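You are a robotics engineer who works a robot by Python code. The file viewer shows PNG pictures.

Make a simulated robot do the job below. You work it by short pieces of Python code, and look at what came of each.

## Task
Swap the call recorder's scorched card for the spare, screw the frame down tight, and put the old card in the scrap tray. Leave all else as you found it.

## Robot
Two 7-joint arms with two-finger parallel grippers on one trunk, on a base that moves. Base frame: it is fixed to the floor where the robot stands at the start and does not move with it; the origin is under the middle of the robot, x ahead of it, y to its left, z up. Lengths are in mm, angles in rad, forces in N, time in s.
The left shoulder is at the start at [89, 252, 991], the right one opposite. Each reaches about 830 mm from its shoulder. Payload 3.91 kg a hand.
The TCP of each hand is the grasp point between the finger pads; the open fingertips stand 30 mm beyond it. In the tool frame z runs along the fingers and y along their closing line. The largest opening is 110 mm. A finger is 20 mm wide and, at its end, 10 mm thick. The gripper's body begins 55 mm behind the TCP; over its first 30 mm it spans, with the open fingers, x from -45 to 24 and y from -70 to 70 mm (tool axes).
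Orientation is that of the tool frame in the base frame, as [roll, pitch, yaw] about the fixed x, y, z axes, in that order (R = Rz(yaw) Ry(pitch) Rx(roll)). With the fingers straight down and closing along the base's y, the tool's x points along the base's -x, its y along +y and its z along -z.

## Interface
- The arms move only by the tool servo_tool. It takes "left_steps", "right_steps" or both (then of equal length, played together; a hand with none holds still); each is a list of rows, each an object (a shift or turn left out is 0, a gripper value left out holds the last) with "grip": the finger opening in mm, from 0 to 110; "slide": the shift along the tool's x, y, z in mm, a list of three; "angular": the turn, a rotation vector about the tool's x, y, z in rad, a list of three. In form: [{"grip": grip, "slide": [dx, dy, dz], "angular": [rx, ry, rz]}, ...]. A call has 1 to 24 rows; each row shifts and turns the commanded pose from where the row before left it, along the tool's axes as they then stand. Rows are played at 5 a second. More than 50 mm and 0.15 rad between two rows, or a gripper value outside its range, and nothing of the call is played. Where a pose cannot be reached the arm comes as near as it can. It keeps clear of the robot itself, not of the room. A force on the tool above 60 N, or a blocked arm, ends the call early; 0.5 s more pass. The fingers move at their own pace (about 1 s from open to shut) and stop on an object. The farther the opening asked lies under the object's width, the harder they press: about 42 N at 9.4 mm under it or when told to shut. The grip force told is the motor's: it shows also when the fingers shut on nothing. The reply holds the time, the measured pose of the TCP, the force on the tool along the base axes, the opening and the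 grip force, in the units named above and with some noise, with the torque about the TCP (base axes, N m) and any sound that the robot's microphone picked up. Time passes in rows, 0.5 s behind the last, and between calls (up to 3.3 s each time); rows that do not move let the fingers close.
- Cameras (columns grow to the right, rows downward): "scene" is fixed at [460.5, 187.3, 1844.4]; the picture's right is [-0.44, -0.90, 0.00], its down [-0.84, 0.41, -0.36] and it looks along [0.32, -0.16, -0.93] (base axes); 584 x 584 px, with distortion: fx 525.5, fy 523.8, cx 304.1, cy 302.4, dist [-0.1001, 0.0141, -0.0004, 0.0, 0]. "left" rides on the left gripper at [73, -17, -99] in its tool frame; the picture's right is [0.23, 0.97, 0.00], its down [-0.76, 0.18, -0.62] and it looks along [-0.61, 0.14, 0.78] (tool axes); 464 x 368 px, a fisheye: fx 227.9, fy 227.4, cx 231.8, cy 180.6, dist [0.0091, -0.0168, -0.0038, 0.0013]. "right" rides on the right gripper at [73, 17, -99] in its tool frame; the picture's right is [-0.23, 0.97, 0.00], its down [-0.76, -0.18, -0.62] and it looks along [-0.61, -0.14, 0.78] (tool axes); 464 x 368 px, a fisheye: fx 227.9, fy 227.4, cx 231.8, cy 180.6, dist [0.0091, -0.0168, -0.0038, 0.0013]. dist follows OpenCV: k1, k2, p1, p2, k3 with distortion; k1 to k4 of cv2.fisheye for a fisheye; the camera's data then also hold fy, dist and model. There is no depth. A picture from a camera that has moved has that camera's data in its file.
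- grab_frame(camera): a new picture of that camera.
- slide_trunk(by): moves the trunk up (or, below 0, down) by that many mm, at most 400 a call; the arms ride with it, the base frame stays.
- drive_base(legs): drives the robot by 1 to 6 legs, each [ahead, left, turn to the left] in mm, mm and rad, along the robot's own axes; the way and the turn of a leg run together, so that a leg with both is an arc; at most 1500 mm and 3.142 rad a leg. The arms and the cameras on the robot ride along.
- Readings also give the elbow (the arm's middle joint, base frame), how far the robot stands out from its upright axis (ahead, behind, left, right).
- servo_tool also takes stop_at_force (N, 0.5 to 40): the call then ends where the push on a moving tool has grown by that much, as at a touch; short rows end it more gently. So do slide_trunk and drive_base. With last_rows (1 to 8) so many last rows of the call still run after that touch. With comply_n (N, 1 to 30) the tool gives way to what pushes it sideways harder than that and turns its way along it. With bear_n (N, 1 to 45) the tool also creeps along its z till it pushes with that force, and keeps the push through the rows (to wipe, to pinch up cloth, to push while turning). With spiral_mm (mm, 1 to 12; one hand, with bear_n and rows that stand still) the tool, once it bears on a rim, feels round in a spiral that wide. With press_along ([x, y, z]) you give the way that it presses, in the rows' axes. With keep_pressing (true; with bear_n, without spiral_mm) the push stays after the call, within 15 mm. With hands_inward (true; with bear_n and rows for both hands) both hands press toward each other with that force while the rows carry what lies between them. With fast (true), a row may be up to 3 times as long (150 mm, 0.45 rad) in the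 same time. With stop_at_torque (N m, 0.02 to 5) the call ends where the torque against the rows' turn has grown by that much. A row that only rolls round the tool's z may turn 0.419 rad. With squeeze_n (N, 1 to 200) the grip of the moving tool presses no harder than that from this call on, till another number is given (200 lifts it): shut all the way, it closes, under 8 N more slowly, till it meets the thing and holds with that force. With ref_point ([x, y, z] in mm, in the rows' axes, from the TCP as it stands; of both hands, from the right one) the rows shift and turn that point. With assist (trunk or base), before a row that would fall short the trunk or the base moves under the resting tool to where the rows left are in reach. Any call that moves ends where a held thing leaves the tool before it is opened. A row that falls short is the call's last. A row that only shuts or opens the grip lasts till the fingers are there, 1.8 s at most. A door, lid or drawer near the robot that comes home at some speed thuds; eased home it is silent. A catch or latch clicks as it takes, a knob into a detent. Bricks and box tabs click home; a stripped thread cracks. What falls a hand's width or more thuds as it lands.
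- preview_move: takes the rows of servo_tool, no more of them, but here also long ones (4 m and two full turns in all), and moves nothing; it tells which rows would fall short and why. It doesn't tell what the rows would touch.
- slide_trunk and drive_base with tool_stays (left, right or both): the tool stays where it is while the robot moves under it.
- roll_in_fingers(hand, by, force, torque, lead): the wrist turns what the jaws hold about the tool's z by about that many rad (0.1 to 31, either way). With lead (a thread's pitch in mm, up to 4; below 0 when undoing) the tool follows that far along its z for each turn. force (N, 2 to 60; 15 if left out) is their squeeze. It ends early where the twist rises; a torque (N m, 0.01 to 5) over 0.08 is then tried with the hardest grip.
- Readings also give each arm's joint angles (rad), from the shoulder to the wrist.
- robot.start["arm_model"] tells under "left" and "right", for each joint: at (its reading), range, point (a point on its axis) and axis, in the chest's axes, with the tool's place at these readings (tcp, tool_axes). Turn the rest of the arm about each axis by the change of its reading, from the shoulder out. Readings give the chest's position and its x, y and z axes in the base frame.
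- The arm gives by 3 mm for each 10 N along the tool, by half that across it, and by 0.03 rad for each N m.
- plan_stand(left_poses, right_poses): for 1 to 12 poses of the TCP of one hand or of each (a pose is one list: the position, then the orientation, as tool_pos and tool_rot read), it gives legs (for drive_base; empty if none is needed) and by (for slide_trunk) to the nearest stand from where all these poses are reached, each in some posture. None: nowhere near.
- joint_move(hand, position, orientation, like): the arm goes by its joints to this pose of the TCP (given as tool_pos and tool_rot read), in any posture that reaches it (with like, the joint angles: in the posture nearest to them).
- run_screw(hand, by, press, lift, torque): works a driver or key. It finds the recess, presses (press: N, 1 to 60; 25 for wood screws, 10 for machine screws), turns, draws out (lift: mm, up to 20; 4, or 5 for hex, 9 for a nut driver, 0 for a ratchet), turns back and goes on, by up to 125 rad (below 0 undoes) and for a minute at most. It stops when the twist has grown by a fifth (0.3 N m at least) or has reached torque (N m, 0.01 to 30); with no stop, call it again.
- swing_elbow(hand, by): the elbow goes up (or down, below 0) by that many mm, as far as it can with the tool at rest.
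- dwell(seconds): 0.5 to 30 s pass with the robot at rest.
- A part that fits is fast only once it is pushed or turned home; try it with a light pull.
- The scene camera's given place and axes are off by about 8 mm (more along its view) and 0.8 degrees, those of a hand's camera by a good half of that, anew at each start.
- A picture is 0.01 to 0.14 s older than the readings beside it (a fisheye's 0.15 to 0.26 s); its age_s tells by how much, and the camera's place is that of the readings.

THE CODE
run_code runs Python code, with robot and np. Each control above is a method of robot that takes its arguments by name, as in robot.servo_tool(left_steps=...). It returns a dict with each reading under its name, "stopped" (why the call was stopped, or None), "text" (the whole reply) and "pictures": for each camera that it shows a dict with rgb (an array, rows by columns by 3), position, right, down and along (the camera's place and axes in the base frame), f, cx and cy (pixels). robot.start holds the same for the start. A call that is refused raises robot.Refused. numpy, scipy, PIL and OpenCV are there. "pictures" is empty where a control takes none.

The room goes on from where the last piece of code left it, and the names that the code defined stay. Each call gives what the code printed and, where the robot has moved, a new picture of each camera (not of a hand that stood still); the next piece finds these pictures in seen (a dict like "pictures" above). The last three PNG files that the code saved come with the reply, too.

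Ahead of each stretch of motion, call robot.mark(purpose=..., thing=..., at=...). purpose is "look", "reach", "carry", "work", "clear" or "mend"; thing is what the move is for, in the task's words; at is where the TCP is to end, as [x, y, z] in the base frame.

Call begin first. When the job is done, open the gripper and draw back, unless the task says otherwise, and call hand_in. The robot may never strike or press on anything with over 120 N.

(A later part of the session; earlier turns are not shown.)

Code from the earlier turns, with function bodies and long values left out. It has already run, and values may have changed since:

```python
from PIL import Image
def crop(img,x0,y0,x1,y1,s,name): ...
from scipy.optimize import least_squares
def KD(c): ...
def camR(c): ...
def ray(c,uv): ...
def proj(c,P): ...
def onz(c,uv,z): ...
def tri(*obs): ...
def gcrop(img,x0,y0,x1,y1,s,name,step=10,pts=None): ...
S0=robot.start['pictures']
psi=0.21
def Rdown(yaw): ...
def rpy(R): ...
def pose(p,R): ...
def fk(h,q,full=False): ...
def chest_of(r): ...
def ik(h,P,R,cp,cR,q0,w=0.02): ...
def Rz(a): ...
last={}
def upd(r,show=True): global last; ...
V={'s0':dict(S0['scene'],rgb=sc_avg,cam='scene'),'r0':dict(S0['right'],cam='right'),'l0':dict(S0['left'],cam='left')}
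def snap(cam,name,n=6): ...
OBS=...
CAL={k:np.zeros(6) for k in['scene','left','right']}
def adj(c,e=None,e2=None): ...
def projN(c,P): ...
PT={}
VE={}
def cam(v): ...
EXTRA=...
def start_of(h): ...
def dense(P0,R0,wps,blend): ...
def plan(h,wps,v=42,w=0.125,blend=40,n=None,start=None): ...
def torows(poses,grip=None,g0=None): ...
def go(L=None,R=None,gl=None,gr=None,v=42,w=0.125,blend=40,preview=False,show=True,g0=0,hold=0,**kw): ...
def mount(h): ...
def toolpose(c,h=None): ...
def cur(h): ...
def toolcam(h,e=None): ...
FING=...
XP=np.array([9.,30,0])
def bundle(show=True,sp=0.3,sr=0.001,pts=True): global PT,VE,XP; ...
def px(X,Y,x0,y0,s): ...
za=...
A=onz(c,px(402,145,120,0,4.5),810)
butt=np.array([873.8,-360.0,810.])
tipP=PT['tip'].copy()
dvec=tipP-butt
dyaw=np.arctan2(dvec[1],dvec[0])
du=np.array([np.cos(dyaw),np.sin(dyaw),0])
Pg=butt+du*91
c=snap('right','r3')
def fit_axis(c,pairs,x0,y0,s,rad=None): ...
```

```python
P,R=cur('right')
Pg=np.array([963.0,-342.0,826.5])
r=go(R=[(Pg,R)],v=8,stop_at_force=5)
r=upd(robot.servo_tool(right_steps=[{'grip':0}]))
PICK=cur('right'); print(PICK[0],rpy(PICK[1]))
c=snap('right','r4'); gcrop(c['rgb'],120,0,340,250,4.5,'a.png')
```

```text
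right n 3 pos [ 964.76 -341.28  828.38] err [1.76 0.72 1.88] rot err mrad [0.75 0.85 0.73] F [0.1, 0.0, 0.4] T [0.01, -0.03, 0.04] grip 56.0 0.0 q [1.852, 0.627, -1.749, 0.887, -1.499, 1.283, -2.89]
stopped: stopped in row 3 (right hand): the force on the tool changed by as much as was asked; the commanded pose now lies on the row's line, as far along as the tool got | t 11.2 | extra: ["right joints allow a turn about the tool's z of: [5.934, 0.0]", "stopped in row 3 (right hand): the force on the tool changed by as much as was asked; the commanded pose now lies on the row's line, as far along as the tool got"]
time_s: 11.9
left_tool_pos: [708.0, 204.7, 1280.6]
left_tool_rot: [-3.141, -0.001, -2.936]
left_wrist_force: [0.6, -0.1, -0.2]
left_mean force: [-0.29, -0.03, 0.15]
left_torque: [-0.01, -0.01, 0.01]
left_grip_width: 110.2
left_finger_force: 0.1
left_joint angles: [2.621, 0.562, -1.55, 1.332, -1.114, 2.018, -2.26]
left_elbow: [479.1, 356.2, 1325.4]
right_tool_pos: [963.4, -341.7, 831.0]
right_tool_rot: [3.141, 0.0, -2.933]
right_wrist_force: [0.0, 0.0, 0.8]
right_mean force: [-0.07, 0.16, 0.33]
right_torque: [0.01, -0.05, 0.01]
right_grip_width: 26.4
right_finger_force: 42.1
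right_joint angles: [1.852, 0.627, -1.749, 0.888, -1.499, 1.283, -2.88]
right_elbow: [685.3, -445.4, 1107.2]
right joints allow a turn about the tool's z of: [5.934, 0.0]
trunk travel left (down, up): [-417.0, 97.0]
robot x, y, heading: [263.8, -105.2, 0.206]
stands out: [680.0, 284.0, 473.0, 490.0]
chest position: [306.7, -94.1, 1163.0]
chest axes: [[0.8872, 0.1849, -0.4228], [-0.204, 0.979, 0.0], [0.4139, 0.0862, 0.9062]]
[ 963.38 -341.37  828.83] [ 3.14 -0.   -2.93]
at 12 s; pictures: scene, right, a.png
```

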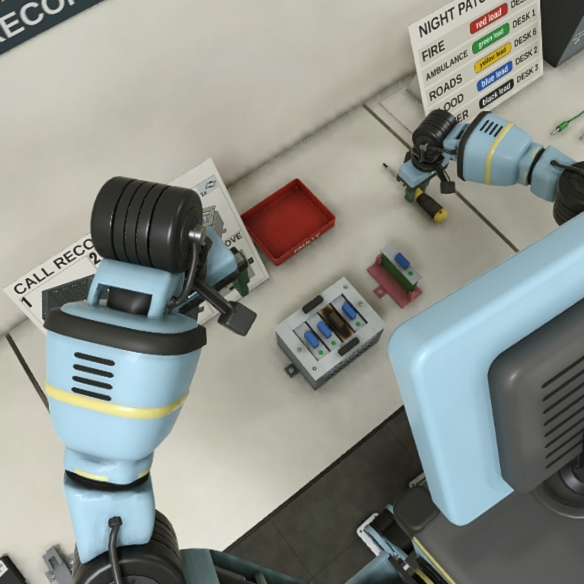

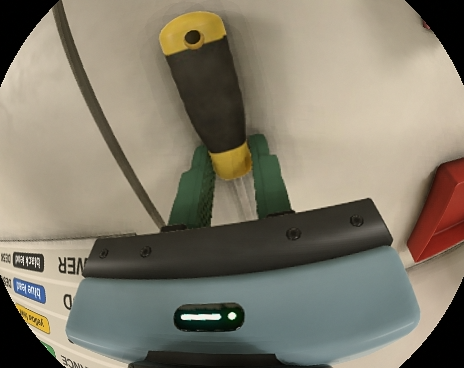

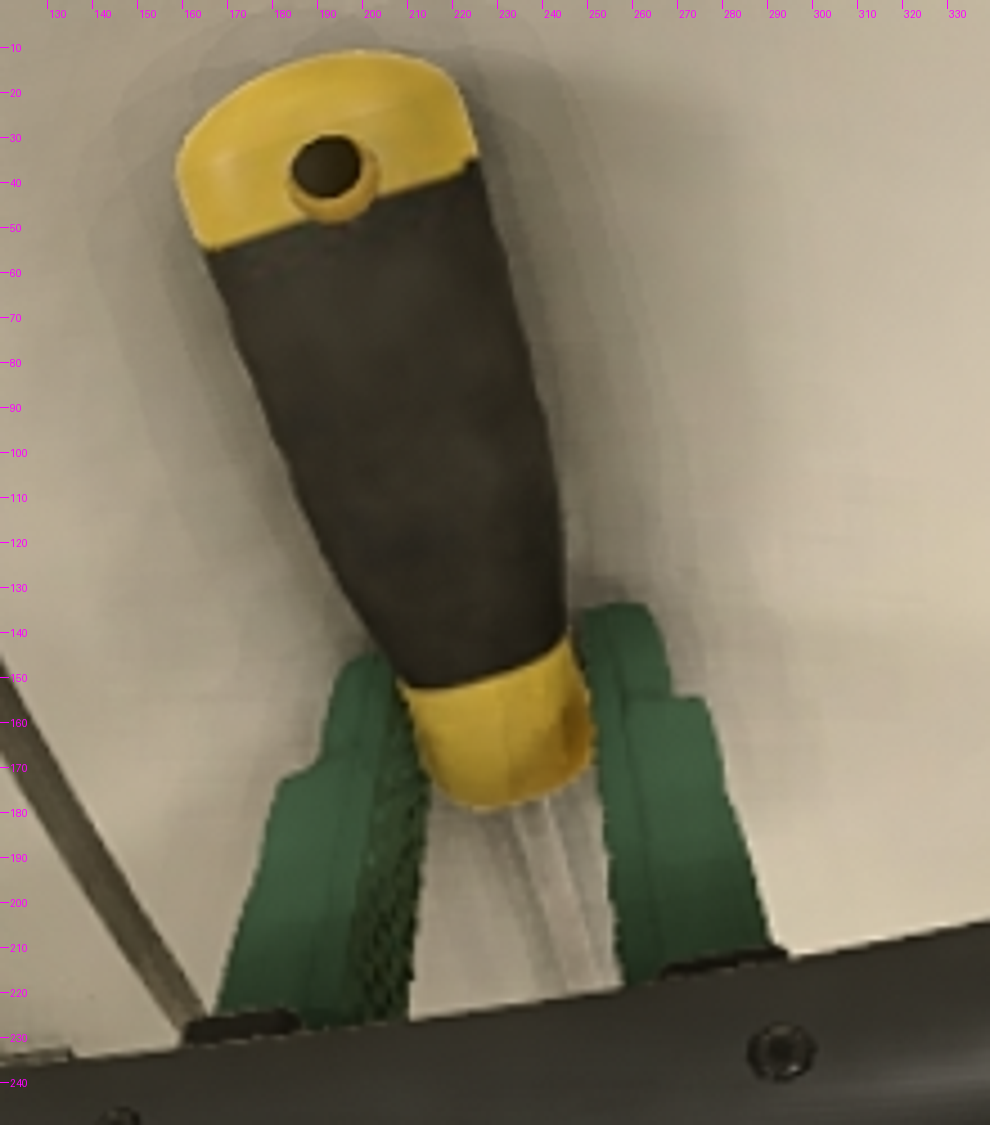

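```python
U=np.array([np.cos(psi),np.sin(psi),0]); W=np.array([-np.sin(psi),np.cos(psi),0]); Z=np.array([0,0,1.])
B0=np.array([263.8,-105.2,0])
def uvz(u,v,z): return B0+U*u+W*v+Z*z
def touv(P): d=np.array(P)-B0; return np.array([d@U,d@W,d[2]])
for n in ['screwL','screwR','holeL','holeR','ledspare','led4','pinL','pinR']: print(n,touv(PT[n]))
cp,cR=chest_of(last)
def Rhor(yaw):
    z=np.array([np.cos(yaw),np.sin(yaw),0]); x=Z; return np.array([x,np.cross(z,x),z]).T
for a in [1.57,1.2,0.9]:
    for uvp in [(470,-40,1060),(430,-60,1060)]:
        Rh=Rhor(psi+a); Pd=uvz(*uvp)
        q=np.array(last['right_joint angles'])
        for P_,R_ in plan('right',[(PICK[0]+Z*90,PICK[1]),(Pd-Rh[:,2]*17,Rh)])[1:]:
            q,e,m=ik('right',P_,R_,cp,cR,q)
        print(a,uvp,'R',q,round(e,1),round(m,2),'elbow',touv(cp+cR@fk('right',q,True)[2][3]))
        q,e,m=ik('left',Pd+Z*56,Rdown(psi+a-np.pi/2),cp,cR,np.array(last['left_joint angles'])); print('   L',q,round(e,1),round(m,2))
```

```text
screwL [482.22  80.46 898.47]
screwR [482.6  -67.99 898.52]
holeL [ 362.49 -176.55  801.26]
holeR [ 362.22 -212.17  801.27]
ledspare [ 475.09 -195.52  880.74]
led4 [454.88 -39.16 893.78]
pinL [437.2   79.94 897.13]
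pinR [527.59 -67.91 896.6 ]
1.57 (470, -40, 1060) R [ 1.21  0.73 -0.82  1.91 -0.84  0.75 -1.12] 0.0 0.6 elbow [ 258.28 -457.68  981.93]
   L [ 2.41  0.09 -1.63  1.42 -1.17  1.61 -1.81] 0.0 0.4
1.57 (430, -60, 1060) R [ 1.1   0.83 -0.75  2.06 -0.84  0.72 -1.1 ] 0.0 0.45 elbow [ 225.11 -483.93  980.83]
   L [ 2.42  0.06 -1.6   1.52 -1.16  1.59 -1.68] 0.0 0.42
1.2 (470, -40, 1060) R [ 1.56  0.97 -1.37  2.19 -0.95  0.01 -0.92] 0.0 0.32 elbow [ 255.14 -507.99 1067.29]
   L [ 2.39  0.09 -1.61  1.42 -1.19  1.62 -2.17] 0.0 0.39
1.2 (430, -60, 1060) R [ 1.5   1.08 -1.35  2.33 -0.83 -0.02 -1.06] 0.0 0.18 elbow [ 222.26 -531.31 1072.6 ]
   L [ 2.41  0.06 -1.58  1.52 -1.17  1.6  -2.04] 0.0 0.41
0.9 (470, -40, 1060) R [ 0.66  0.27 -0.34  2.36 -2.34  0.87 -0.19] 0.0 0.15 elbow [ 160.27 -330.83  845.74]
   L [ 2.38  0.09 -1.59  1.42 -1.21  1.64 -2.46] 0.0 0.37
0.9 (430, -60, 1060) R [ 0.53  0.29 -0.26  2.5  -2.31  0.92 -0.21] 0.1 0.01 elbow [ 121.15 -337.65  837.64]
   L [ 2.39  0.06 -1.57  1.52 -1.19  1.62 -2.34] 0.0 0.39
at 12 s; pictures: none, as the robot has not moved
```

```python
Rh=Rhor(psi+np.pi/2); Pd=uvz(480,-30,1065); PH=Pd-Rh[:,2]*17
Rw=[(PICK[0]+Z*130-U*20,PICK[1]),(PH,Rh)]
Lw=[(Pd+Z*150,Rdown(psi))]
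for P_,R_ in plan('right',Rw): print(touv(P_),'tip',touv(P_+R_@[-114,0,22]),'butt',touv(P_+R_@[91,0,15]))
go(L=Lw,R=Rw,gl=60,preview=True)
```

```text
[ 634.98 -376.81  828.83] tip [ 748.96 -377.02  806.73] butt [ 543.97 -376.64  813.91]
[ 632.44 -376.81  845.36] tip [ 746.42 -377.02  823.26] butt [ 541.43 -376.64  830.44]
[ 627.35 -376.81  878.42] tip [ 741.33 -377.02  856.32] butt [ 536.34 -376.64  863.5 ]
[ 620.99 -376.8   919.75] tip [ 734.97 -377.01  897.65] butt [ 529.98 -376.62  904.84]
[ 611.13 -364.79  955.76] tip [ 723.92 -368.9   928.57] butt [ 519.66 -360.02  944.97]
[ 602.05 -345.17  968.88] tip [ 712.09 -355.03  933.17] butt [ 510.66 -333.31  965.26]
[ 594.   -325.55  975.33] tip [ 700.27 -340.31  930.96] butt [ 503.71 -307.17  979.33]
[ 585.97 -305.94  981.64] tip [ 687.54 -324.66  928.6 ] butt [ 497.79 -281.71  993.6 ]
[ 577.95 -286.32  987.96] tip [ 673.93 -308.02  926.35] butt [ 492.84 -257.01 1008.07]
[ 569.92 -266.7   994.27] tip [ 659.55 -290.35  924.36] butt [ 488.82 -233.17 1022.62]
[ 561.89 -247.09 1000.59] tip [ 644.47 -271.61  922.75] butt [ 485.65 -210.23 1037.13]
[ 553.86 -227.47 1006.9 ] tip [ 628.82 -251.79  921.64] butt [ 483.28 -188.25 1051.46]
[ 545.83 -207.85 1013.22] tip [ 612.72 -230.89  921.15] butt [ 481.6  -167.27 1065.5 ]
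[ 537.8  -188.24 1019.53] tip [ 596.28 -208.93  921.39] butt [ 480.52 -147.31 1079.12]
[ 529.78 -168.62 1025.85] tip [ 579.64 -185.96  922.44] butt [ 479.94 -128.37 1092.2 ]
[ 521.75 -149.01 1032.16] tip [ 562.92 -162.01  924.39] butt [ 479.74 -110.45 1104.66]
[ 513.72 -129.39 1038.48] tip [ 546.28 -137.16  927.3 ] butt [ 479.8   -93.52 1116.38]
[ 505.69 -109.77 1044.79] tip [ 529.83 -111.5   931.24] butt [ 479.98  -77.53 1127.29]
[ 497.66  -90.16 1051.11] tip [513.7  -85.1  936.23] butt [ 480.18  -62.44 1137.32]
[ 489.63  -70.54 1057.42] tip [498.04 -58.08 942.3 ] butt [ 480.25  -48.16 1146.4 ]
[ 483.21  -54.85 1062.47] tip [485.91 -36.1  947.93] butt [ 480.14  -37.28 1152.96]
[ 480.  -47. 1065.] tip [480. -25. 951.] butt [ 480.  -32. 1156.]
21 rows; every row is in reach
at 12 s; pictures: scene
```

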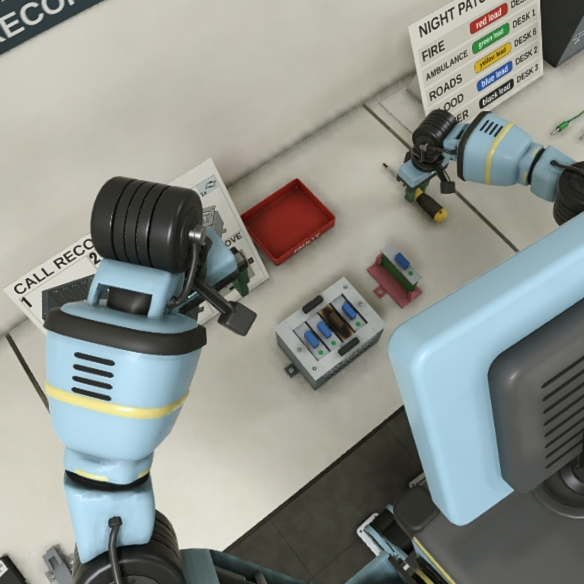

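```python
Pd=uvz(480,-30,1075); PH=Pd-Rh[:,2]*17
Rw=[(PICK[0]+Z*175-U*25,PICK[1]),(PH,Rh)]
Lw=[(Pd+Z*145,Rdown(psi))]
robot.mark(purpose='carry',thing='screwdriver',at=[float(x) for x in PH])
r=go(L=Lw,R=Rw,gl=60)
snap('right','r5'); snap('left','l5'); snap('scene','s5')
gcrop(V['r5']['rgb'],120,0,340,250,4.5,'a.png')
gcrop(V['l5']['rgb'],120,0,340,250,4.5,'b.png')
```

```text
left n 22 pos [ 738.23  -31.99 1218.71] err [-1.28  2.49 -1.29] rot err mrad [-0.42  2.62 -3.77] F [-0.6, -0.1, -0.1] T [0.02, -0.03, 0.04] grip 59.7 0.0 q [2.574, 0.051, -1.602, 1.185, -1.037, 1.777, -1.958]
right n 22 pos [ 742.02  -51.42 1075.16] err [-1.03 -0.31  0.16] rot err mrad [ 0.24 -6.29  0.17] F [-0.5, 0.6, -0.9] T [-0.01, -0.03, -0.05] grip 26.4 42.2 q [1.648, 0.845, -1.351, 1.881, -0.278, 0.569, -1.534]
stopped: None | t 16.8 | extra: ["left joints allow a turn about the tool's z of: [1.047, -3.665]", "right joints allow a turn about the tool's z of: [5.585, -2.094]"]
at 17 s; pictures: scene, right, left, a.png, b.png
```

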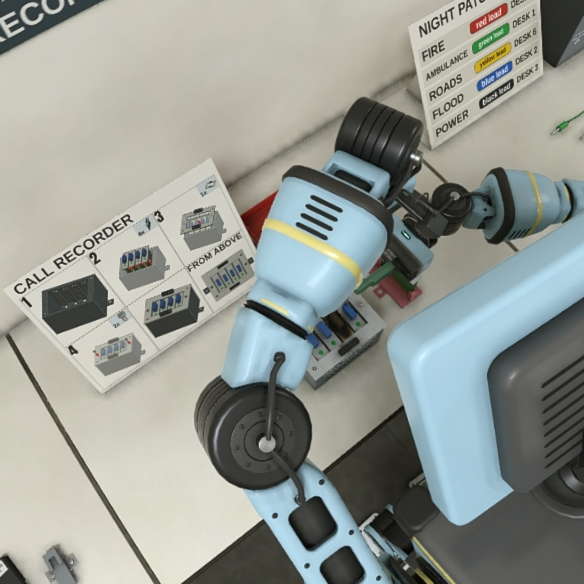

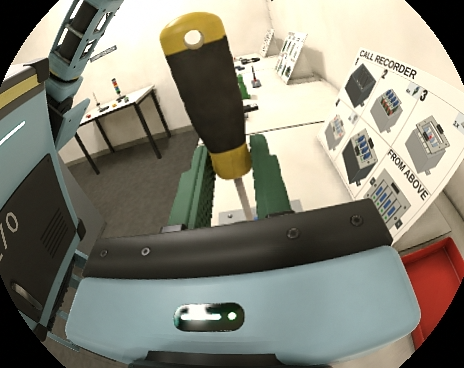

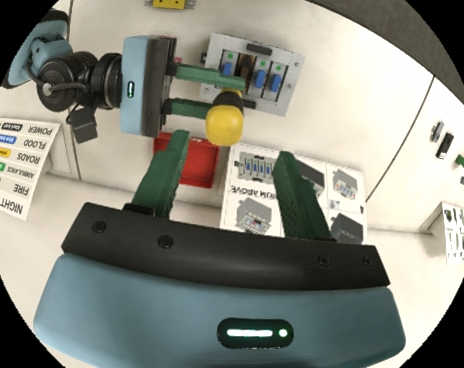

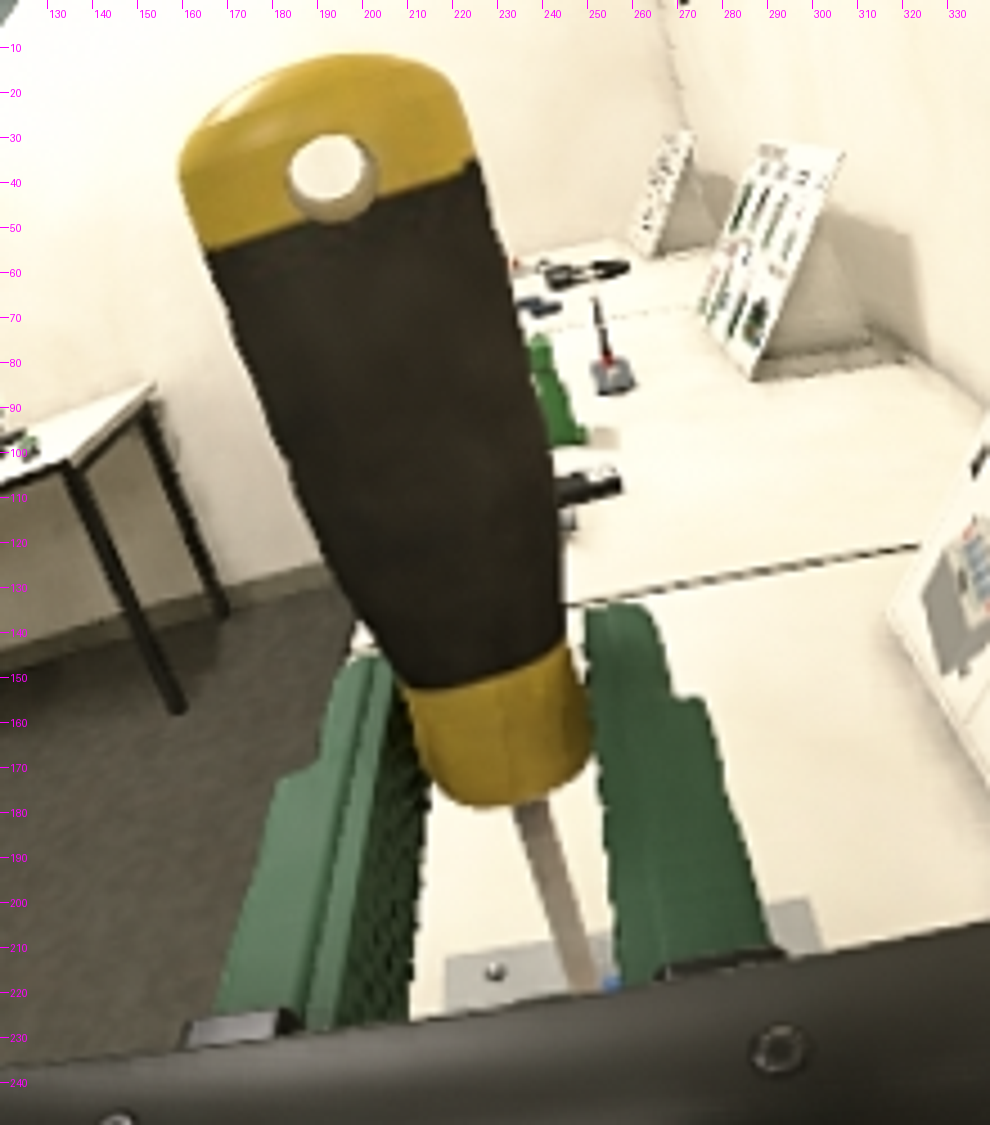

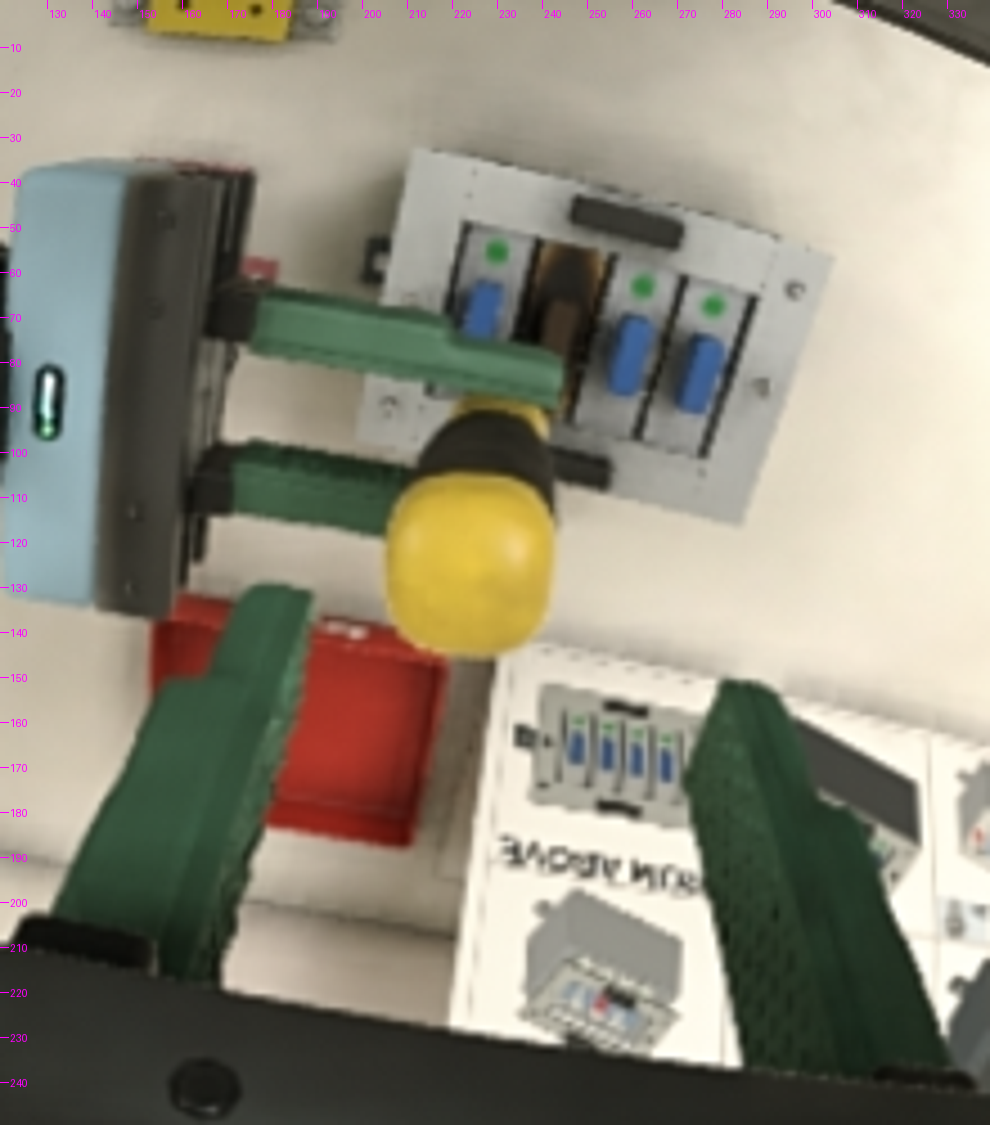

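```python
p5=lambda X,Y:px(X,Y,120,0,4.5)
OBS['l5']=dict(led4=p5(497,250),led2=p5(643,286),led1=p5(713,305),pinL=p5(795,289),pinR=p5(390,406),screwL=p5(761,386),holeL=p5(256,9))
OBS['r5']=dict(screwL=p5(495,971))
FING+=[('left',59.8,-1,1,p5(313,592)),('left',59.8,1,1,p5(723,681)),('left',59.8,1,-1,p5(684,778))]
OBS['r4']=dict(drvhole=p5(334,178))
EXTRA.append(lambda P,cal,cs:[(P['tabL'][2]-800.5)/2.5])
bundle()
gcrop(V['l5']['rgb'],195,75,255,155,13,'a.png',step=5)
```

```text
fingers [ 9.62 30.76  1.11] [-0.16 -0.1  -0.05  0.14  0.25 -0.1   0.01 -0.02 -0.18  0.56 -0.27  0.35 -0.01  0.26  0.42 -0.08 -0.76 -0.55  0.09  0.37  0.06 -0.39 -0.31  0.2 ]
s0 rms 0.17 worst tip 0.54 ve [-0. -0. -0.] [-0. -0.  0.]
r0 rms 0.24 worst tabL 0.5 ve [ 0.05 -0.32  0.06] [-2.36 -0.49 -1.15]
l0 rms 0.19 worst screwL 0.45 ve [ 0.05 -0.05 -0.  ] [-0.12 -0.32  0.34]
r1 rms 0.18 worst pinR 0.52 ve [-0.03  0.08  0.04] [ 0.64  0.09 -0.25]
l1 rms 0.21 worst screwL 0.71 ve [-0.52 -0.03  0.02] [-0.59  3.04 -0.43]
r2 rms 0.26 worst tip 0.56 ve [-0.37  0.09 -0.16] [0.17 1.21 0.3 ]
r3 rms 0.10 worst drvhole 0.14 ve [ 0.2 -0.1  0. ] [-0.15 -0.25 -0.07]
l5 rms 0.18 worst screwL 0.38 ve [0.26 0.17 0.06] [ 0.86 -1.47  0.09]
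r5 rms 19.04 worst screwL 26.93 ve [0.4  0.12 0.02] [ 0.38 -1.05 -1.05]
r4 rms 0.05 worst drvhole 0.07 ve [-0.11  0.02 -0.01] [ 0.03  0.13 -0.02]
scene [ 5.02 -0.23 11.42] [10.55 -6.44 -7.61] sd [3.33 2.93 2.75] [2.85 3.28 2.21]
left [-0.03 -2.49 -4.78] [ 6.52 -2.7  -2.8 ] sd [0.36 0.64 1.05] [2.25 1.74 1.52]
right [  1.24  -1.07 -10.24] [ 4.28 -7.17 -2.25] sd [0.36 0.58 1.01] [1.72 1.69 1.82]
boxtabL [709.86  94.49 800.39] sd [1.15 0.78 1.62]
boxtabR [750.42 -93.25 800.44] sd [1.39 0.94 1.65]
drvhole [ 885.13 -356.34  826.73] sd [0.7  0.43 1.96]
holeL [ 651.49 -202.07  805.19] sd [0.95 0.79 1.39]
holeR [ 658.84 -236.98  805.2 ] sd [0.99 0.87 1.39]
led1 [693.99  38.87 897.43] sd [0.91 0.64 1.11]
led2 [700.24   9.57 897.46] sd [0.9  0.64 1.11]
led4 [712.88 -48.86 897.45] sd [0.88 0.59 1.08]
ledspare [ 765.51 -197.24  884.18] sd [1.02 0.87 1.67]
neckc [ 949.4  -343.18  819.45] sd [1.38 0.35 2.74]
pinL [670.84  63.65 901.43] sd [0.92 0.66 1.65]
pinR [790.12 -61.75 900.25] sd [1.04 0.65 1.94]
pinkcorner [ 729.18 -173.49  799.7 ] sd [1.04 0.85 1.63]
pinktab [ 782.22 -149.76  798.89] sd [1.16 0.85 1.96]
pinktabR [ 802.05 -231.44  798.92] sd [1.84 1.18 2.78]
screwL [714.07  73.02 902.38] sd [0.93 0.61 0.92]
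screwR [746.07 -71.14 902.37] sd [0.94 0.68 0.98]
tabL [ 644.13 -173.29  799.55] sd [0.98 0.86 1.32]
tabR [ 665.06 -267.22  799.46] sd [1.03 0.93 1.37]
tip [1070.64 -317.57  802.25] sd [1.59 0.55 1.99]
at 17 s; pictures: a.png
```

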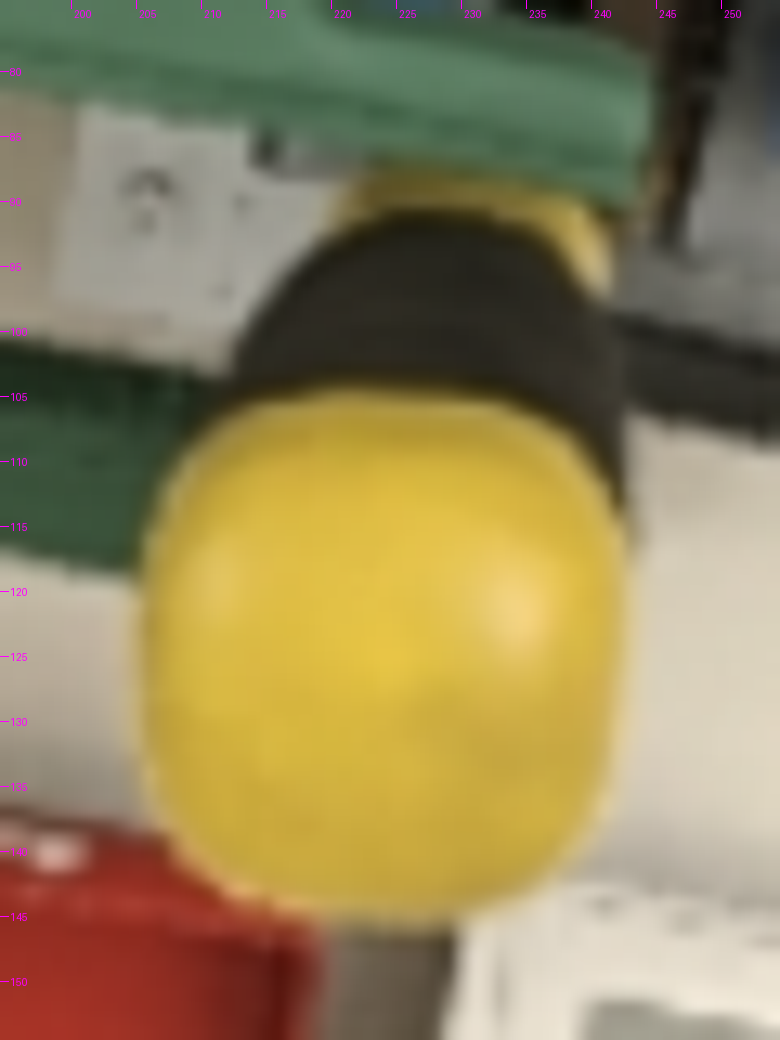

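```python
OBS['r5']=dict(pinL=p5(495,971)); EXTRA.pop()
bundle(pts=['pinL','screwL','screwR','tabL','led4','tip'])
def midray(c,a,b):
    o,d1=ray(c,a);o,d2=ray(c,b);m=d1+d2;return o,m/np.linalg.norm(m),np.arccos(d1@d2)/2
PR,RR=toolpose(V['r5']); PL,RL=toolpose(V['l5'])
cl=cam('l5'); cr=cam('r5')
o,m,a=midray(cl,(205.2,122),(242.6,126))
for zt in (1152,1156,1160): 
    X=o+m*(zt-o[2])/m[2]; print('capL',touv(X),RR.T@(X-PR),2*np.tan(a)*np.linalg.norm(X-o))
for n,a_,b_ in [('cap',p5(204,251),p5(479,157)),('neck',p5(404,686),p5(565,642)),('shaft0',p5(515,812),p5(548,803)),('shaft1',p5(568,990),p5(597,984))]:
    o,m,a=midray(cr,a_,b_); ot=RR.T@(o-PR); mt=RR.T@m
    for zt in(14,18):
        t=(zt-ot[2])/mt[2]; print(n,ot+mt*t,2*t*np.sin(a))
print(touv(PL),touv(PR))
```

```text
fingers [ 9.51 27.55  0.87] [-0.03 -0.51 -0.02  0.25  0.29 -0.19 -0.07 -0.28  0.01  0.52 -0.06  0.11 -0.25  0.31  0.62 -0.15 -0.52 -0.79  0.11  0.41  0.03 -0.47 -0.28 -0.05]
s0 rms 0.15 worst tip 0.43 ve [ 0. -0. -0.] [-0. -0.  0.]
r0 rms 0.23 worst tabL 0.48 ve [ 0.02 -0.12  0.02] [-0.83 -0.18 -0.32]
l0 rms 0.16 worst ledspare 0.28 ve [ 0.13  0.1  -0.02] [ 0.6  -0.53  1.  ]
r1 rms 0.18 worst pinR 0.48 ve [-0.04  0.07  0.05] [ 0.59  0.2  -0.27]
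l1 rms 0.16 worst drvhole 0.35 ve [-0.41 -0.13  0.04] [-1.23  2.61 -0.98]
r2 rms 0.18 worst tip 0.31 ve [-0.42  0.07 -0.1 ] [0.14 1.07 0.19]
r3 rms 0.11 worst drvhole 0.19 ve [ 0.29 -0.08  0.  ] [-0.11 -0.34 -0.03]
l5 rms 0.19 worst screwL 0.45 ve [0.33 0.15 0.11] [ 0.76 -1.96 -0.18]
r5 rms 0.20 worst pinL 0.28 ve [ 0.01 -0.09 -0.09] [-0.47 -0.14  0.08]
r4 rms 0.02 worst drvhole 0.02 ve [ 0.01  0.04 -0.01] [ 0.05 -0.01  0.  ]
scene [ 3.72 -1.6   9.9 ] [11.99 -6.32 -4.53] sd [3.19 2.91 2.75] [2.82 3.17 2.12]
left [ 0.1  -1.22 -6.28] [ 2.14 -3.76 -2.24] sd [0.36 0.75 1.07] [2.21 1.75 1.54]
right [  1.21   0.52 -11.86] [ 1.4  -7.77  1.1 ] sd [0.35 0.68 1.04] [1.66 1.61 1.74]
led4 [714.84 -48.41 900.22] sd [0.71 0.57 1.2 ]
pinL [672.88  64.21 905.91] sd [0.59 0.63 1.  ]
screwL [717.    73.63 904.58] sd [0.74 0.59 1.26]
screwR [748.14 -70.91 904.66] sd [0.81 0.69 1.29]
tabL [ 646.11 -172.7   801.75] sd [0.88 0.84 1.62]
tip [1071.9  -317.92  805.21] sd [1.54 0.54 1.99]
capL [ 477.94  -34.84 1152.  ] [76.86 -0.5  12.17] 30.545502919763447
capL [ 476.16  -35.07 1156.  ] [80.87 -2.26 11.93] 29.82752587647012
capL [ 474.38  -35.31 1160.  ] [84.88 -4.02 11.69] 29.10954883317678
cap [75.95 -1.   14.  ] 32.96088284284369
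cap [75.83 -1.68 18.  ] 34.03547468542166
neck [11.24 -0.17 14.  ] 22.96613857192396
neck [ 9.02 -0.82 18.  ] 23.71488141605755
shaft0 [-14.87   0.63  14.  ] 5.2019374906028375
shaft0 [-17.94   0.    18.  ] 5.371531236609431
shaft1 [-56.83   0.66  14.  ] 5.294462995803962
shaft1 [-61.28   0.04  18.  ] 5.467073261531633
[ 479.27  -27.29 1218.71] [ 478.92  -47.09 1075.16]
at 17 s; pictures: none, as the robot has not moved
```

```python
def plane_hit(c,a,b,Pt,Rt,ax,val):
    o,m,an=midray(c,a,b); ot=Rt.T@(o-Pt); mt=Rt.T@m; t=(val-ot[ax])/mt[ax]; return ot+mt*t,2*t*np.sin(an)
print('collar',plane_hit(cl,(220.0,91),(241.7,94),PR,RR,0,-3))
print('black',plane_hit(cl,(212.3,102),(242.3,105.5),PR,RR,0,38))
print('cap',plane_hit(cl,(205.2,122),(242.6,126),PR,RR,0,77))
P4,R4=toolpose(V['r4'])
for n in ['tip','drvhole','neckc']: print(n,PT[n],R4.T@(PT[n]-P4))
gcrop(V['s5']['rgb'],330,200,440,320,8,'a.png')
gcrop(V['r5']['rgb'],320,40,464,260,5,'b.png')
```

```text
collar (array([-3.  , -5.48, 16.4 ]), np.float64(24.3964166760346))
black (array([38.  , -5.15, 13.23]), np.float64(28.73585346090662))
cap (array([77.  , -0.56, 12.17]), np.float64(30.418249205206568))
tip [1071.9  -317.92  805.21] [-111.04    0.5    23.52]
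drvhole [ 885.74 -355.92  830.66] [78.98  1.81 -1.76]
neckc [ 950.27 -343.19  821.56] [13.19  0.92  7.28]
at 17 s; pictures: a.png, b.png
```

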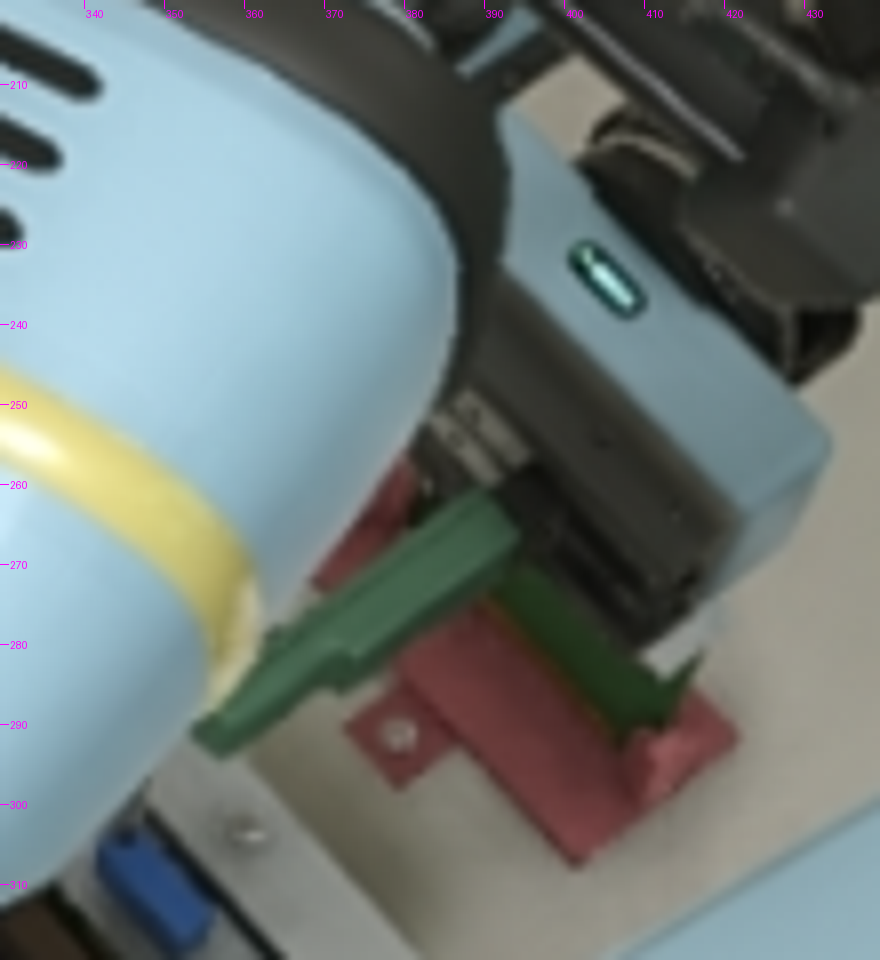

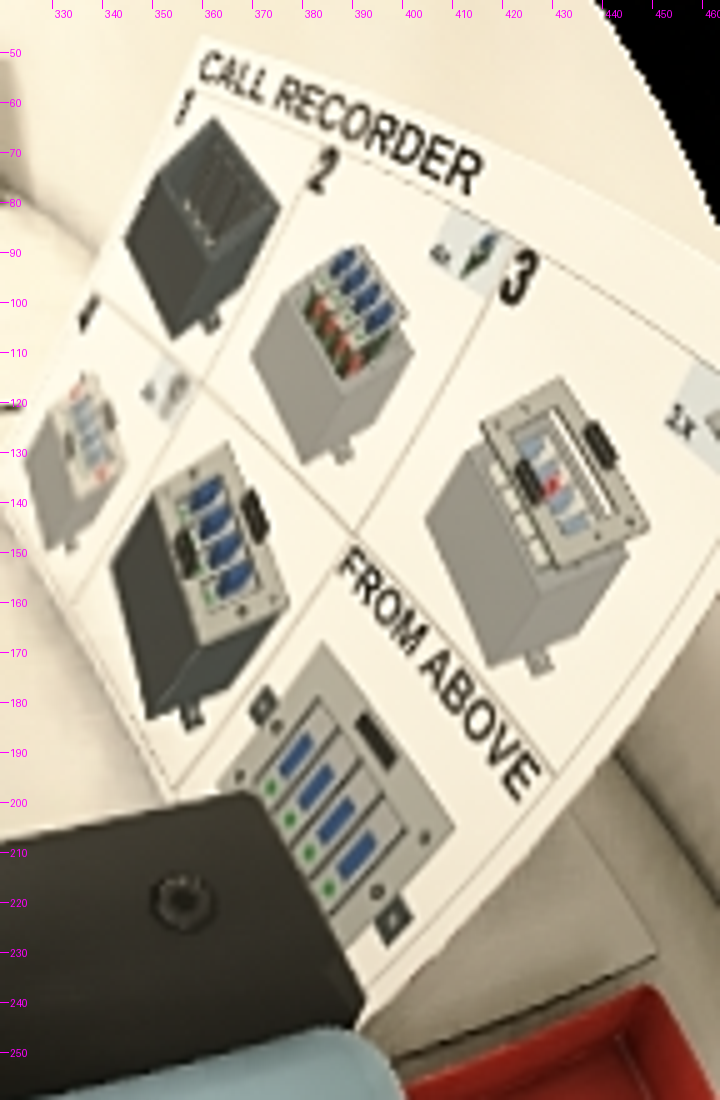

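```python
PR,RR=cur('right')
dT=np.array([-1,0.005,0.052]); dT/=np.linalg.norm(dT); capT=np.array([77,-0.4,12.7])
gT=capT+dT*19
zL=RR@dT; xL=-RR[:,1]; xL=xL-zL*(xL@zL); xL/=np.linalg.norm(xL); RLg=np.array([xL,np.cross(zL,xL),zL]).T
PLg=PR+RR@gT; print(PLg,rpy(RLg))
robot.mark(purpose='reach',thing='screwdriver',at=[float(x) for x in PLg])
go(L=[(PLg-zL*55,RLg),(PLg,RLg)],v=25,preview=True)
r=go(L=[(PLg-zL*55,RLg),(PLg,RLg)],v=25)
snap('right','r6'); snap('left','l6')
gcrop(V['r6']['rgb'],120,0,340,250,4.5,'a.png')
gcrop(V['l6']['rgb'],120,0,340,250,4.5,'b.png')
```

```text
[ 738.5   -38.11 1133.17] [ 3.09  0.01 -2.93]
6 rows; every row is in reach
left n 6 pos [ 739.26  -37.18 1133.59] err [0.76 0.93 0.43] rot err mrad [-3.3  -4.41  4.46] F [-0.5, 0.3, 0.3] T [-0.02, 0.04, -0.05] grip 59.7 0.1 q [2.475, 0.066, -1.688, 1.363, -1.124, 1.632, -1.861]
stopped: None | t 18.3 | extra: ["left joints allow a turn about the tool's z of: [1.222, -3.84]"]
at 18 s; pictures: scene, right, left, a.png, b.png
```

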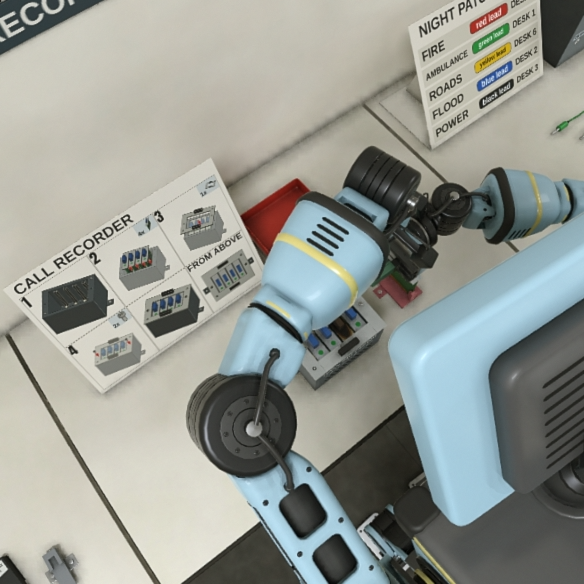

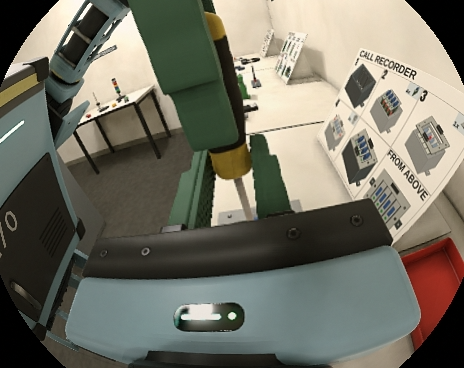

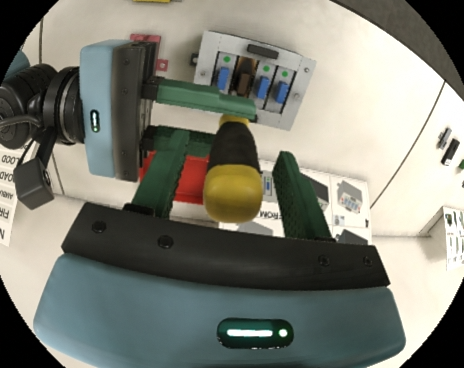

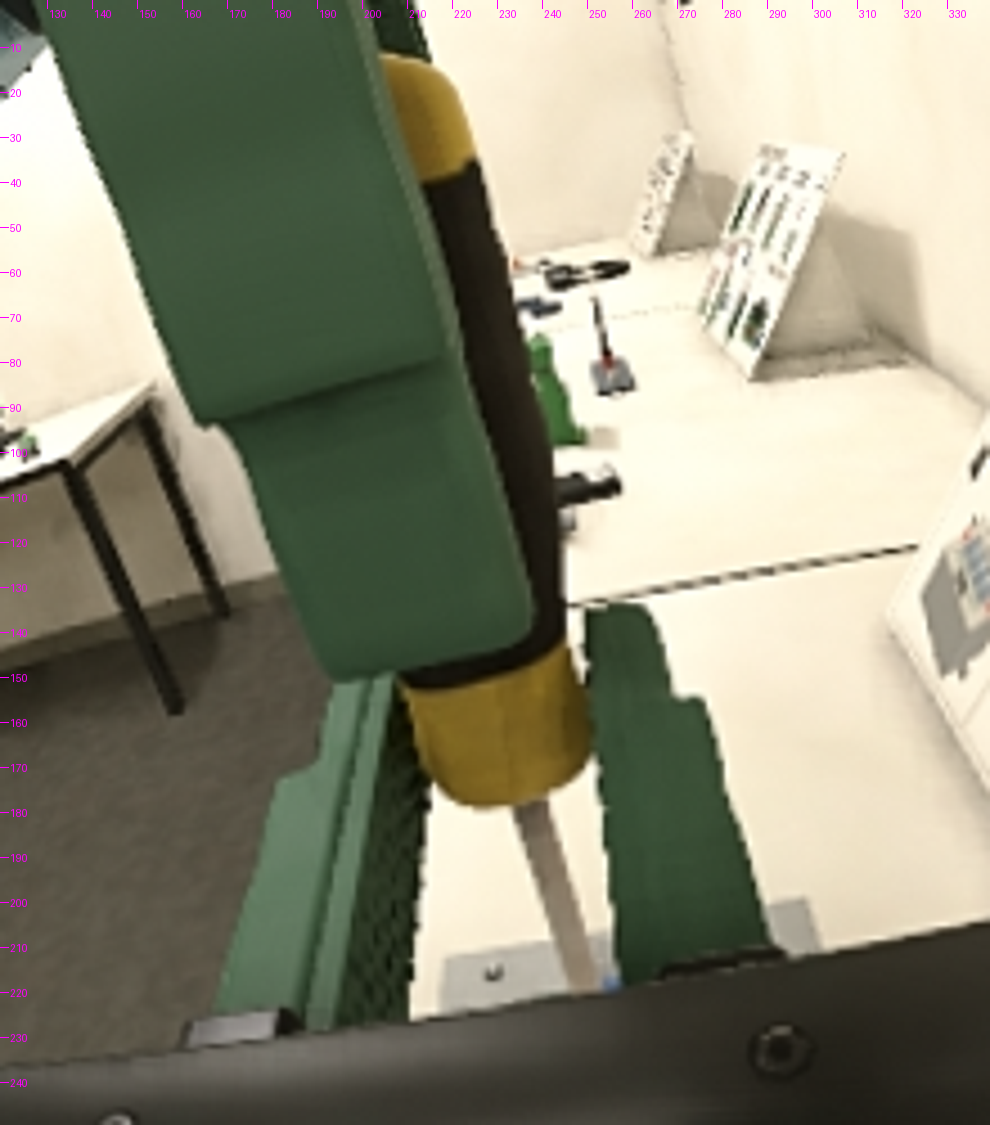

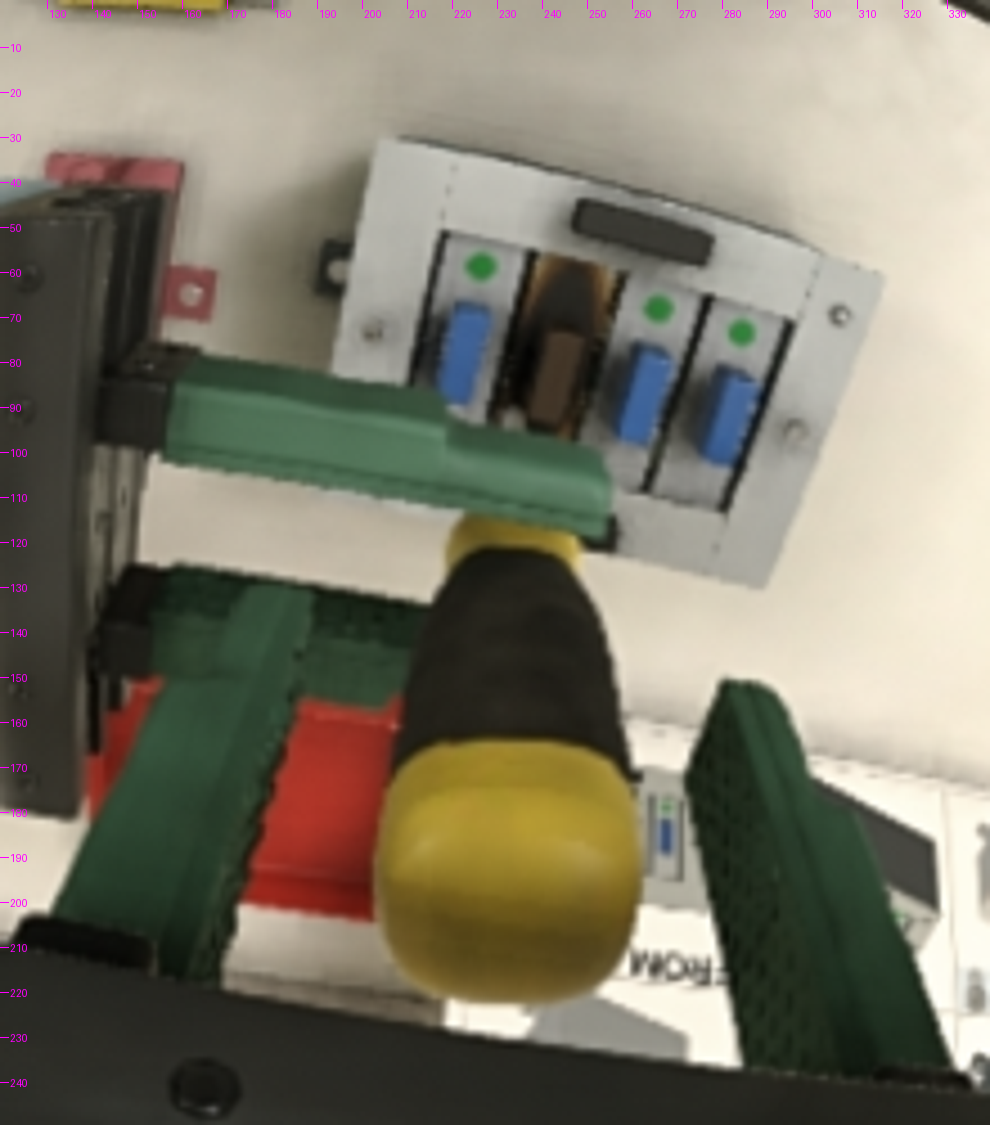

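```python
OBS['l6']=dict(led4=p5(481,266),led2=p5(658,309),led1=p5(741,332),pinL=p5(840,314),screwL=p5(795,431),screwR=p5(374,331),pinktab=p5(191,294),pinkcorner=p5(184,161))
bundle(pts=['pinL','screwL','screwR','tabL','led4','tip'])
PR,RR=toolpose(V['r6']); PL,RL=toolpose(V['l6']); cl=cam('l6'); cr=cam('r6')
print('finger tip',plane_hit(cr,p5(315,640),p5(526,585),PL,RL,1,-38))
print('finger mid',plane_hit(cr,p5(160,320),p5(425,262),PL,RL,1,-42))
print('cap',plane_hit(cl,p5(377,870),p5(644,880),PL,RL,0,0))
print('collar',plane_hit(cl,p5(446,548),p5(580,548),PL,RL,0,0))
for s in (0,19,77,190): print(s,RL.T@(PR+RR@(capT+dT*s)-PL))
```

```text
fingers [ 9.5  26.28  0.83] [ 0.17 -0.41 -0.13  0.28  0.19 -0.09  0.04 -0.2  -0.02  0.56 -0.09  0.22 -0.11  0.31  0.53 -0.31 -0.57 -0.96  0.23  0.37 -0.03 -0.61 -0.31 -0.19]
s0 rms 0.18 worst tip 0.53 ve [ 0. -0. -0.] [-0. -0.  0.]
r0 rms 0.24 worst tabL 0.47 ve [-0.01 -0.13 -0.01] [-0.87  0.05 -0.33]
l0 rms 0.19 worst screwL 0.44 ve [ 0.05  0.11 -0.14] [0.95 0.15 0.98]
r1 rms 0.19 worst pinR 0.51 ve [-0.04  0.08 -0.03] [ 0.69  0.23 -0.23]
l1 rms 0.17 worst screwL 0.39 ve [-0.44 -0.13  0.02] [-1.01  2.91 -0.81]
r2 rms 0.22 worst tip 0.44 ve [-0.39  0.07 -0.14] [0.13 1.17 0.26]
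r3 rms 0.10 worst drvhole 0.17 ve [ 0.24 -0.09  0.  ] [-0.13 -0.3  -0.05]
l5 rms 0.15 worst screwL 0.33 ve [0.29 0.01 0.  ] [ 0.01 -1.58 -0.16]
r5 rms 0.27 worst pinL 0.38 ve [ 0.   -0.12 -0.11] [-0.61 -0.13  0.15]
r4 rms 0.03 worst drvhole 0.04 ve [-0.06  0.05 -0.01] [ 0.06  0.07 -0.01]
l6 rms 0.40 worst pinkcorner 0.95 ve [0.29 0.18 0.55] [ 0.61 -1.46 -0.26]
scene [ 5.13 -1.55  8.85] [11.87 -7.51 -4.66] sd [3.27 2.92 2.74] [2.85 3.25 2.13]
left [ 0.01 -0.3  -7.42] [ 2.42 -3.44 -1.41] sd [0.35 0.75 1.  ] [2.15 1.68 1.51]
right [  1.2    1.39 -12.44] [ 2.62 -7.75  0.19] sd [0.34 0.69 0.99] [1.67 1.59 1.73]
led4 [714.46 -48.43 900.41] sd [0.66 0.53 1.11]
pinL [672.65  64.   905.  ] sd [0.58 0.61 0.97]
screwL [716.75  73.29 904.66] sd [0.69 0.58 1.17]
screwR [747.53 -70.86 904.91] sd [0.72 0.58 1.2 ]
tabL [ 645.71 -172.8   802.09] sd [0.87 0.82 1.57]
tip [1071.82 -317.88  805.81] sd [1.53 0.54 1.98]
finger tip (array([ -0.13, -38.  ,  18.81]), np.float64(20.55482763218619))
finger mid (array([  0.42, -42.  , -14.54]), np.float64(20.97008823704957))
cap (array([  0.  ,   0.26, -16.51]), np.float64(30.923987865101125))
collar (array([ 0.  ,  0.81, 77.52]), np.float64(25.714464709281696))
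0 [  1.03  -0.47 -18.17]
19 [ 1.08 -0.41  0.83]
77 [ 1.21 -0.23 58.83]
190 [  1.47   0.11 171.83]
at 18 s; pictures: none, as the robot has not moved
```

```python
robot.mark(purpose='reach',thing='screwdriver',at=[float(x) for x in PLg])
r=upd(robot.servo_tool(left_steps=[{'slide':[0.7,0,0],'angular':[0,0.002,0],'grip':45},{'grip':0},{'slide':[0,0,0]},{'slide':[0,0,0]}]))
HL=cur('left'); HR=cur('right')
snap('right','r7'); snap('left','l7')
```

```text
time_s: 19.4
left_tool_pos: [738.6, -37.4, 1134.9]
left_tool_rot: [3.09, 0.008, -2.926]
left_wrist_force: [-1.8, -0.2, 0.9]
left_mean force: [-0.37, 0.07, 0.54]
left_torque: [0.0, -0.03, 0.02]
left_grip_width: 28.7
left_finger_force: 42.2
left_joint angles: [2.475, 0.061, -1.686, 1.356, -1.119, 1.641, -1.861]
left_elbow: [565.9, 205.7, 1306.1]
right_tool_pos: [741.0, -51.7, 1073.8]
right_tool_rot: [1.923, -1.563, 3.001]
right_wrist_force: [0.3, -1.5, -1.2]
right_mean force: [0.26, -0.04, -1.04]
right_torque: [-0.02, 0.02, 0.01]
right_grip_width: 26.4
right_finger_force: 41.9
right_joint angles: [1.642, 0.843, -1.351, 1.878, -0.278, 0.571, -1.538]
right_elbow: [646.6, -514.3, 1077.6]
left joints allow a turn about the tool's z of: [1.222, -3.84]
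trunk travel left (down, up): [-417.0, 97.0]
robot x, y, heading: [263.8, -105.2, 0.206]
stands out: [533.0, 283.0, 315.0, 553.0]
chest position: [305.6, -95.0, 1165.5]
chest axes: [[0.8879, 0.185, -0.4212], [-0.204, 0.979, 0.0], [0.4124, 0.0859, 0.907]]
at 19 s; pictures: scene, left
```

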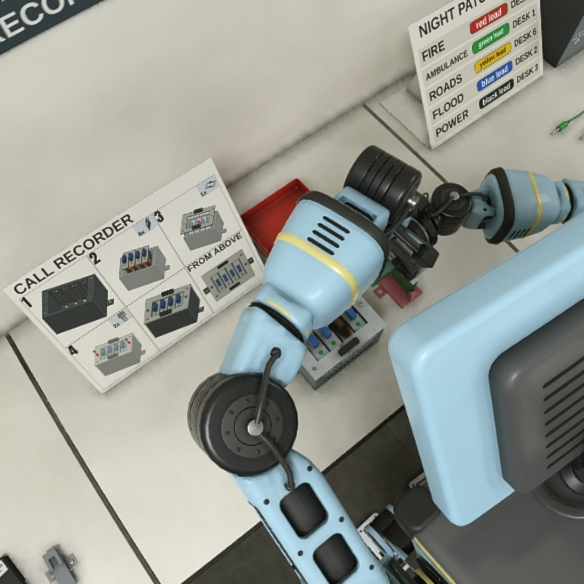

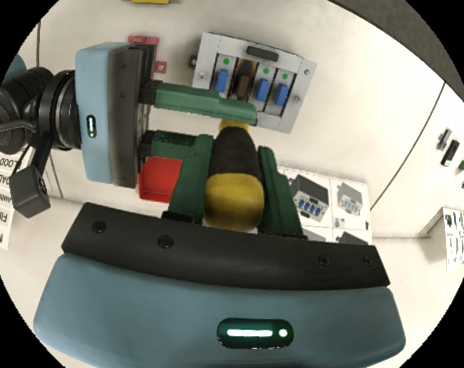

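```python
for v in ['l6','l7','r6','r7']: P,R=toolpose(V[v]); print(v,P,rpy(R)*1000)
a=np.hstack([V['l6']['rgb'][20:260,60:330],V['l7']['rgb'][20:260,60:330]]); Image.fromarray(a).resize((1350,600),Image.BICUBIC).save('a.png')
a=np.hstack([V['r6']['rgb'][0:240,100:370],V['r7']['rgb'][0:240,100:370]]); Image.fromarray(a).resize((1350,600),Image.BICUBIC).save('b.png')
```

```text
l6 [ 739.26  -37.18 1133.59] [ 3094.87    14.78 -2927.17]
l7 [ 738.58  -38.5  1135.41] [ 3089.88     9.41 -2928.37]
r6 [ 741.91  -51.12 1074.74] [ 1855.22 -1563.15  3068.53]
r7 [ 741.97  -51.29 1074.69] [ 1841.28 -1564.23  3082.02]
at 19 s; pictures: a.png, b.png
```

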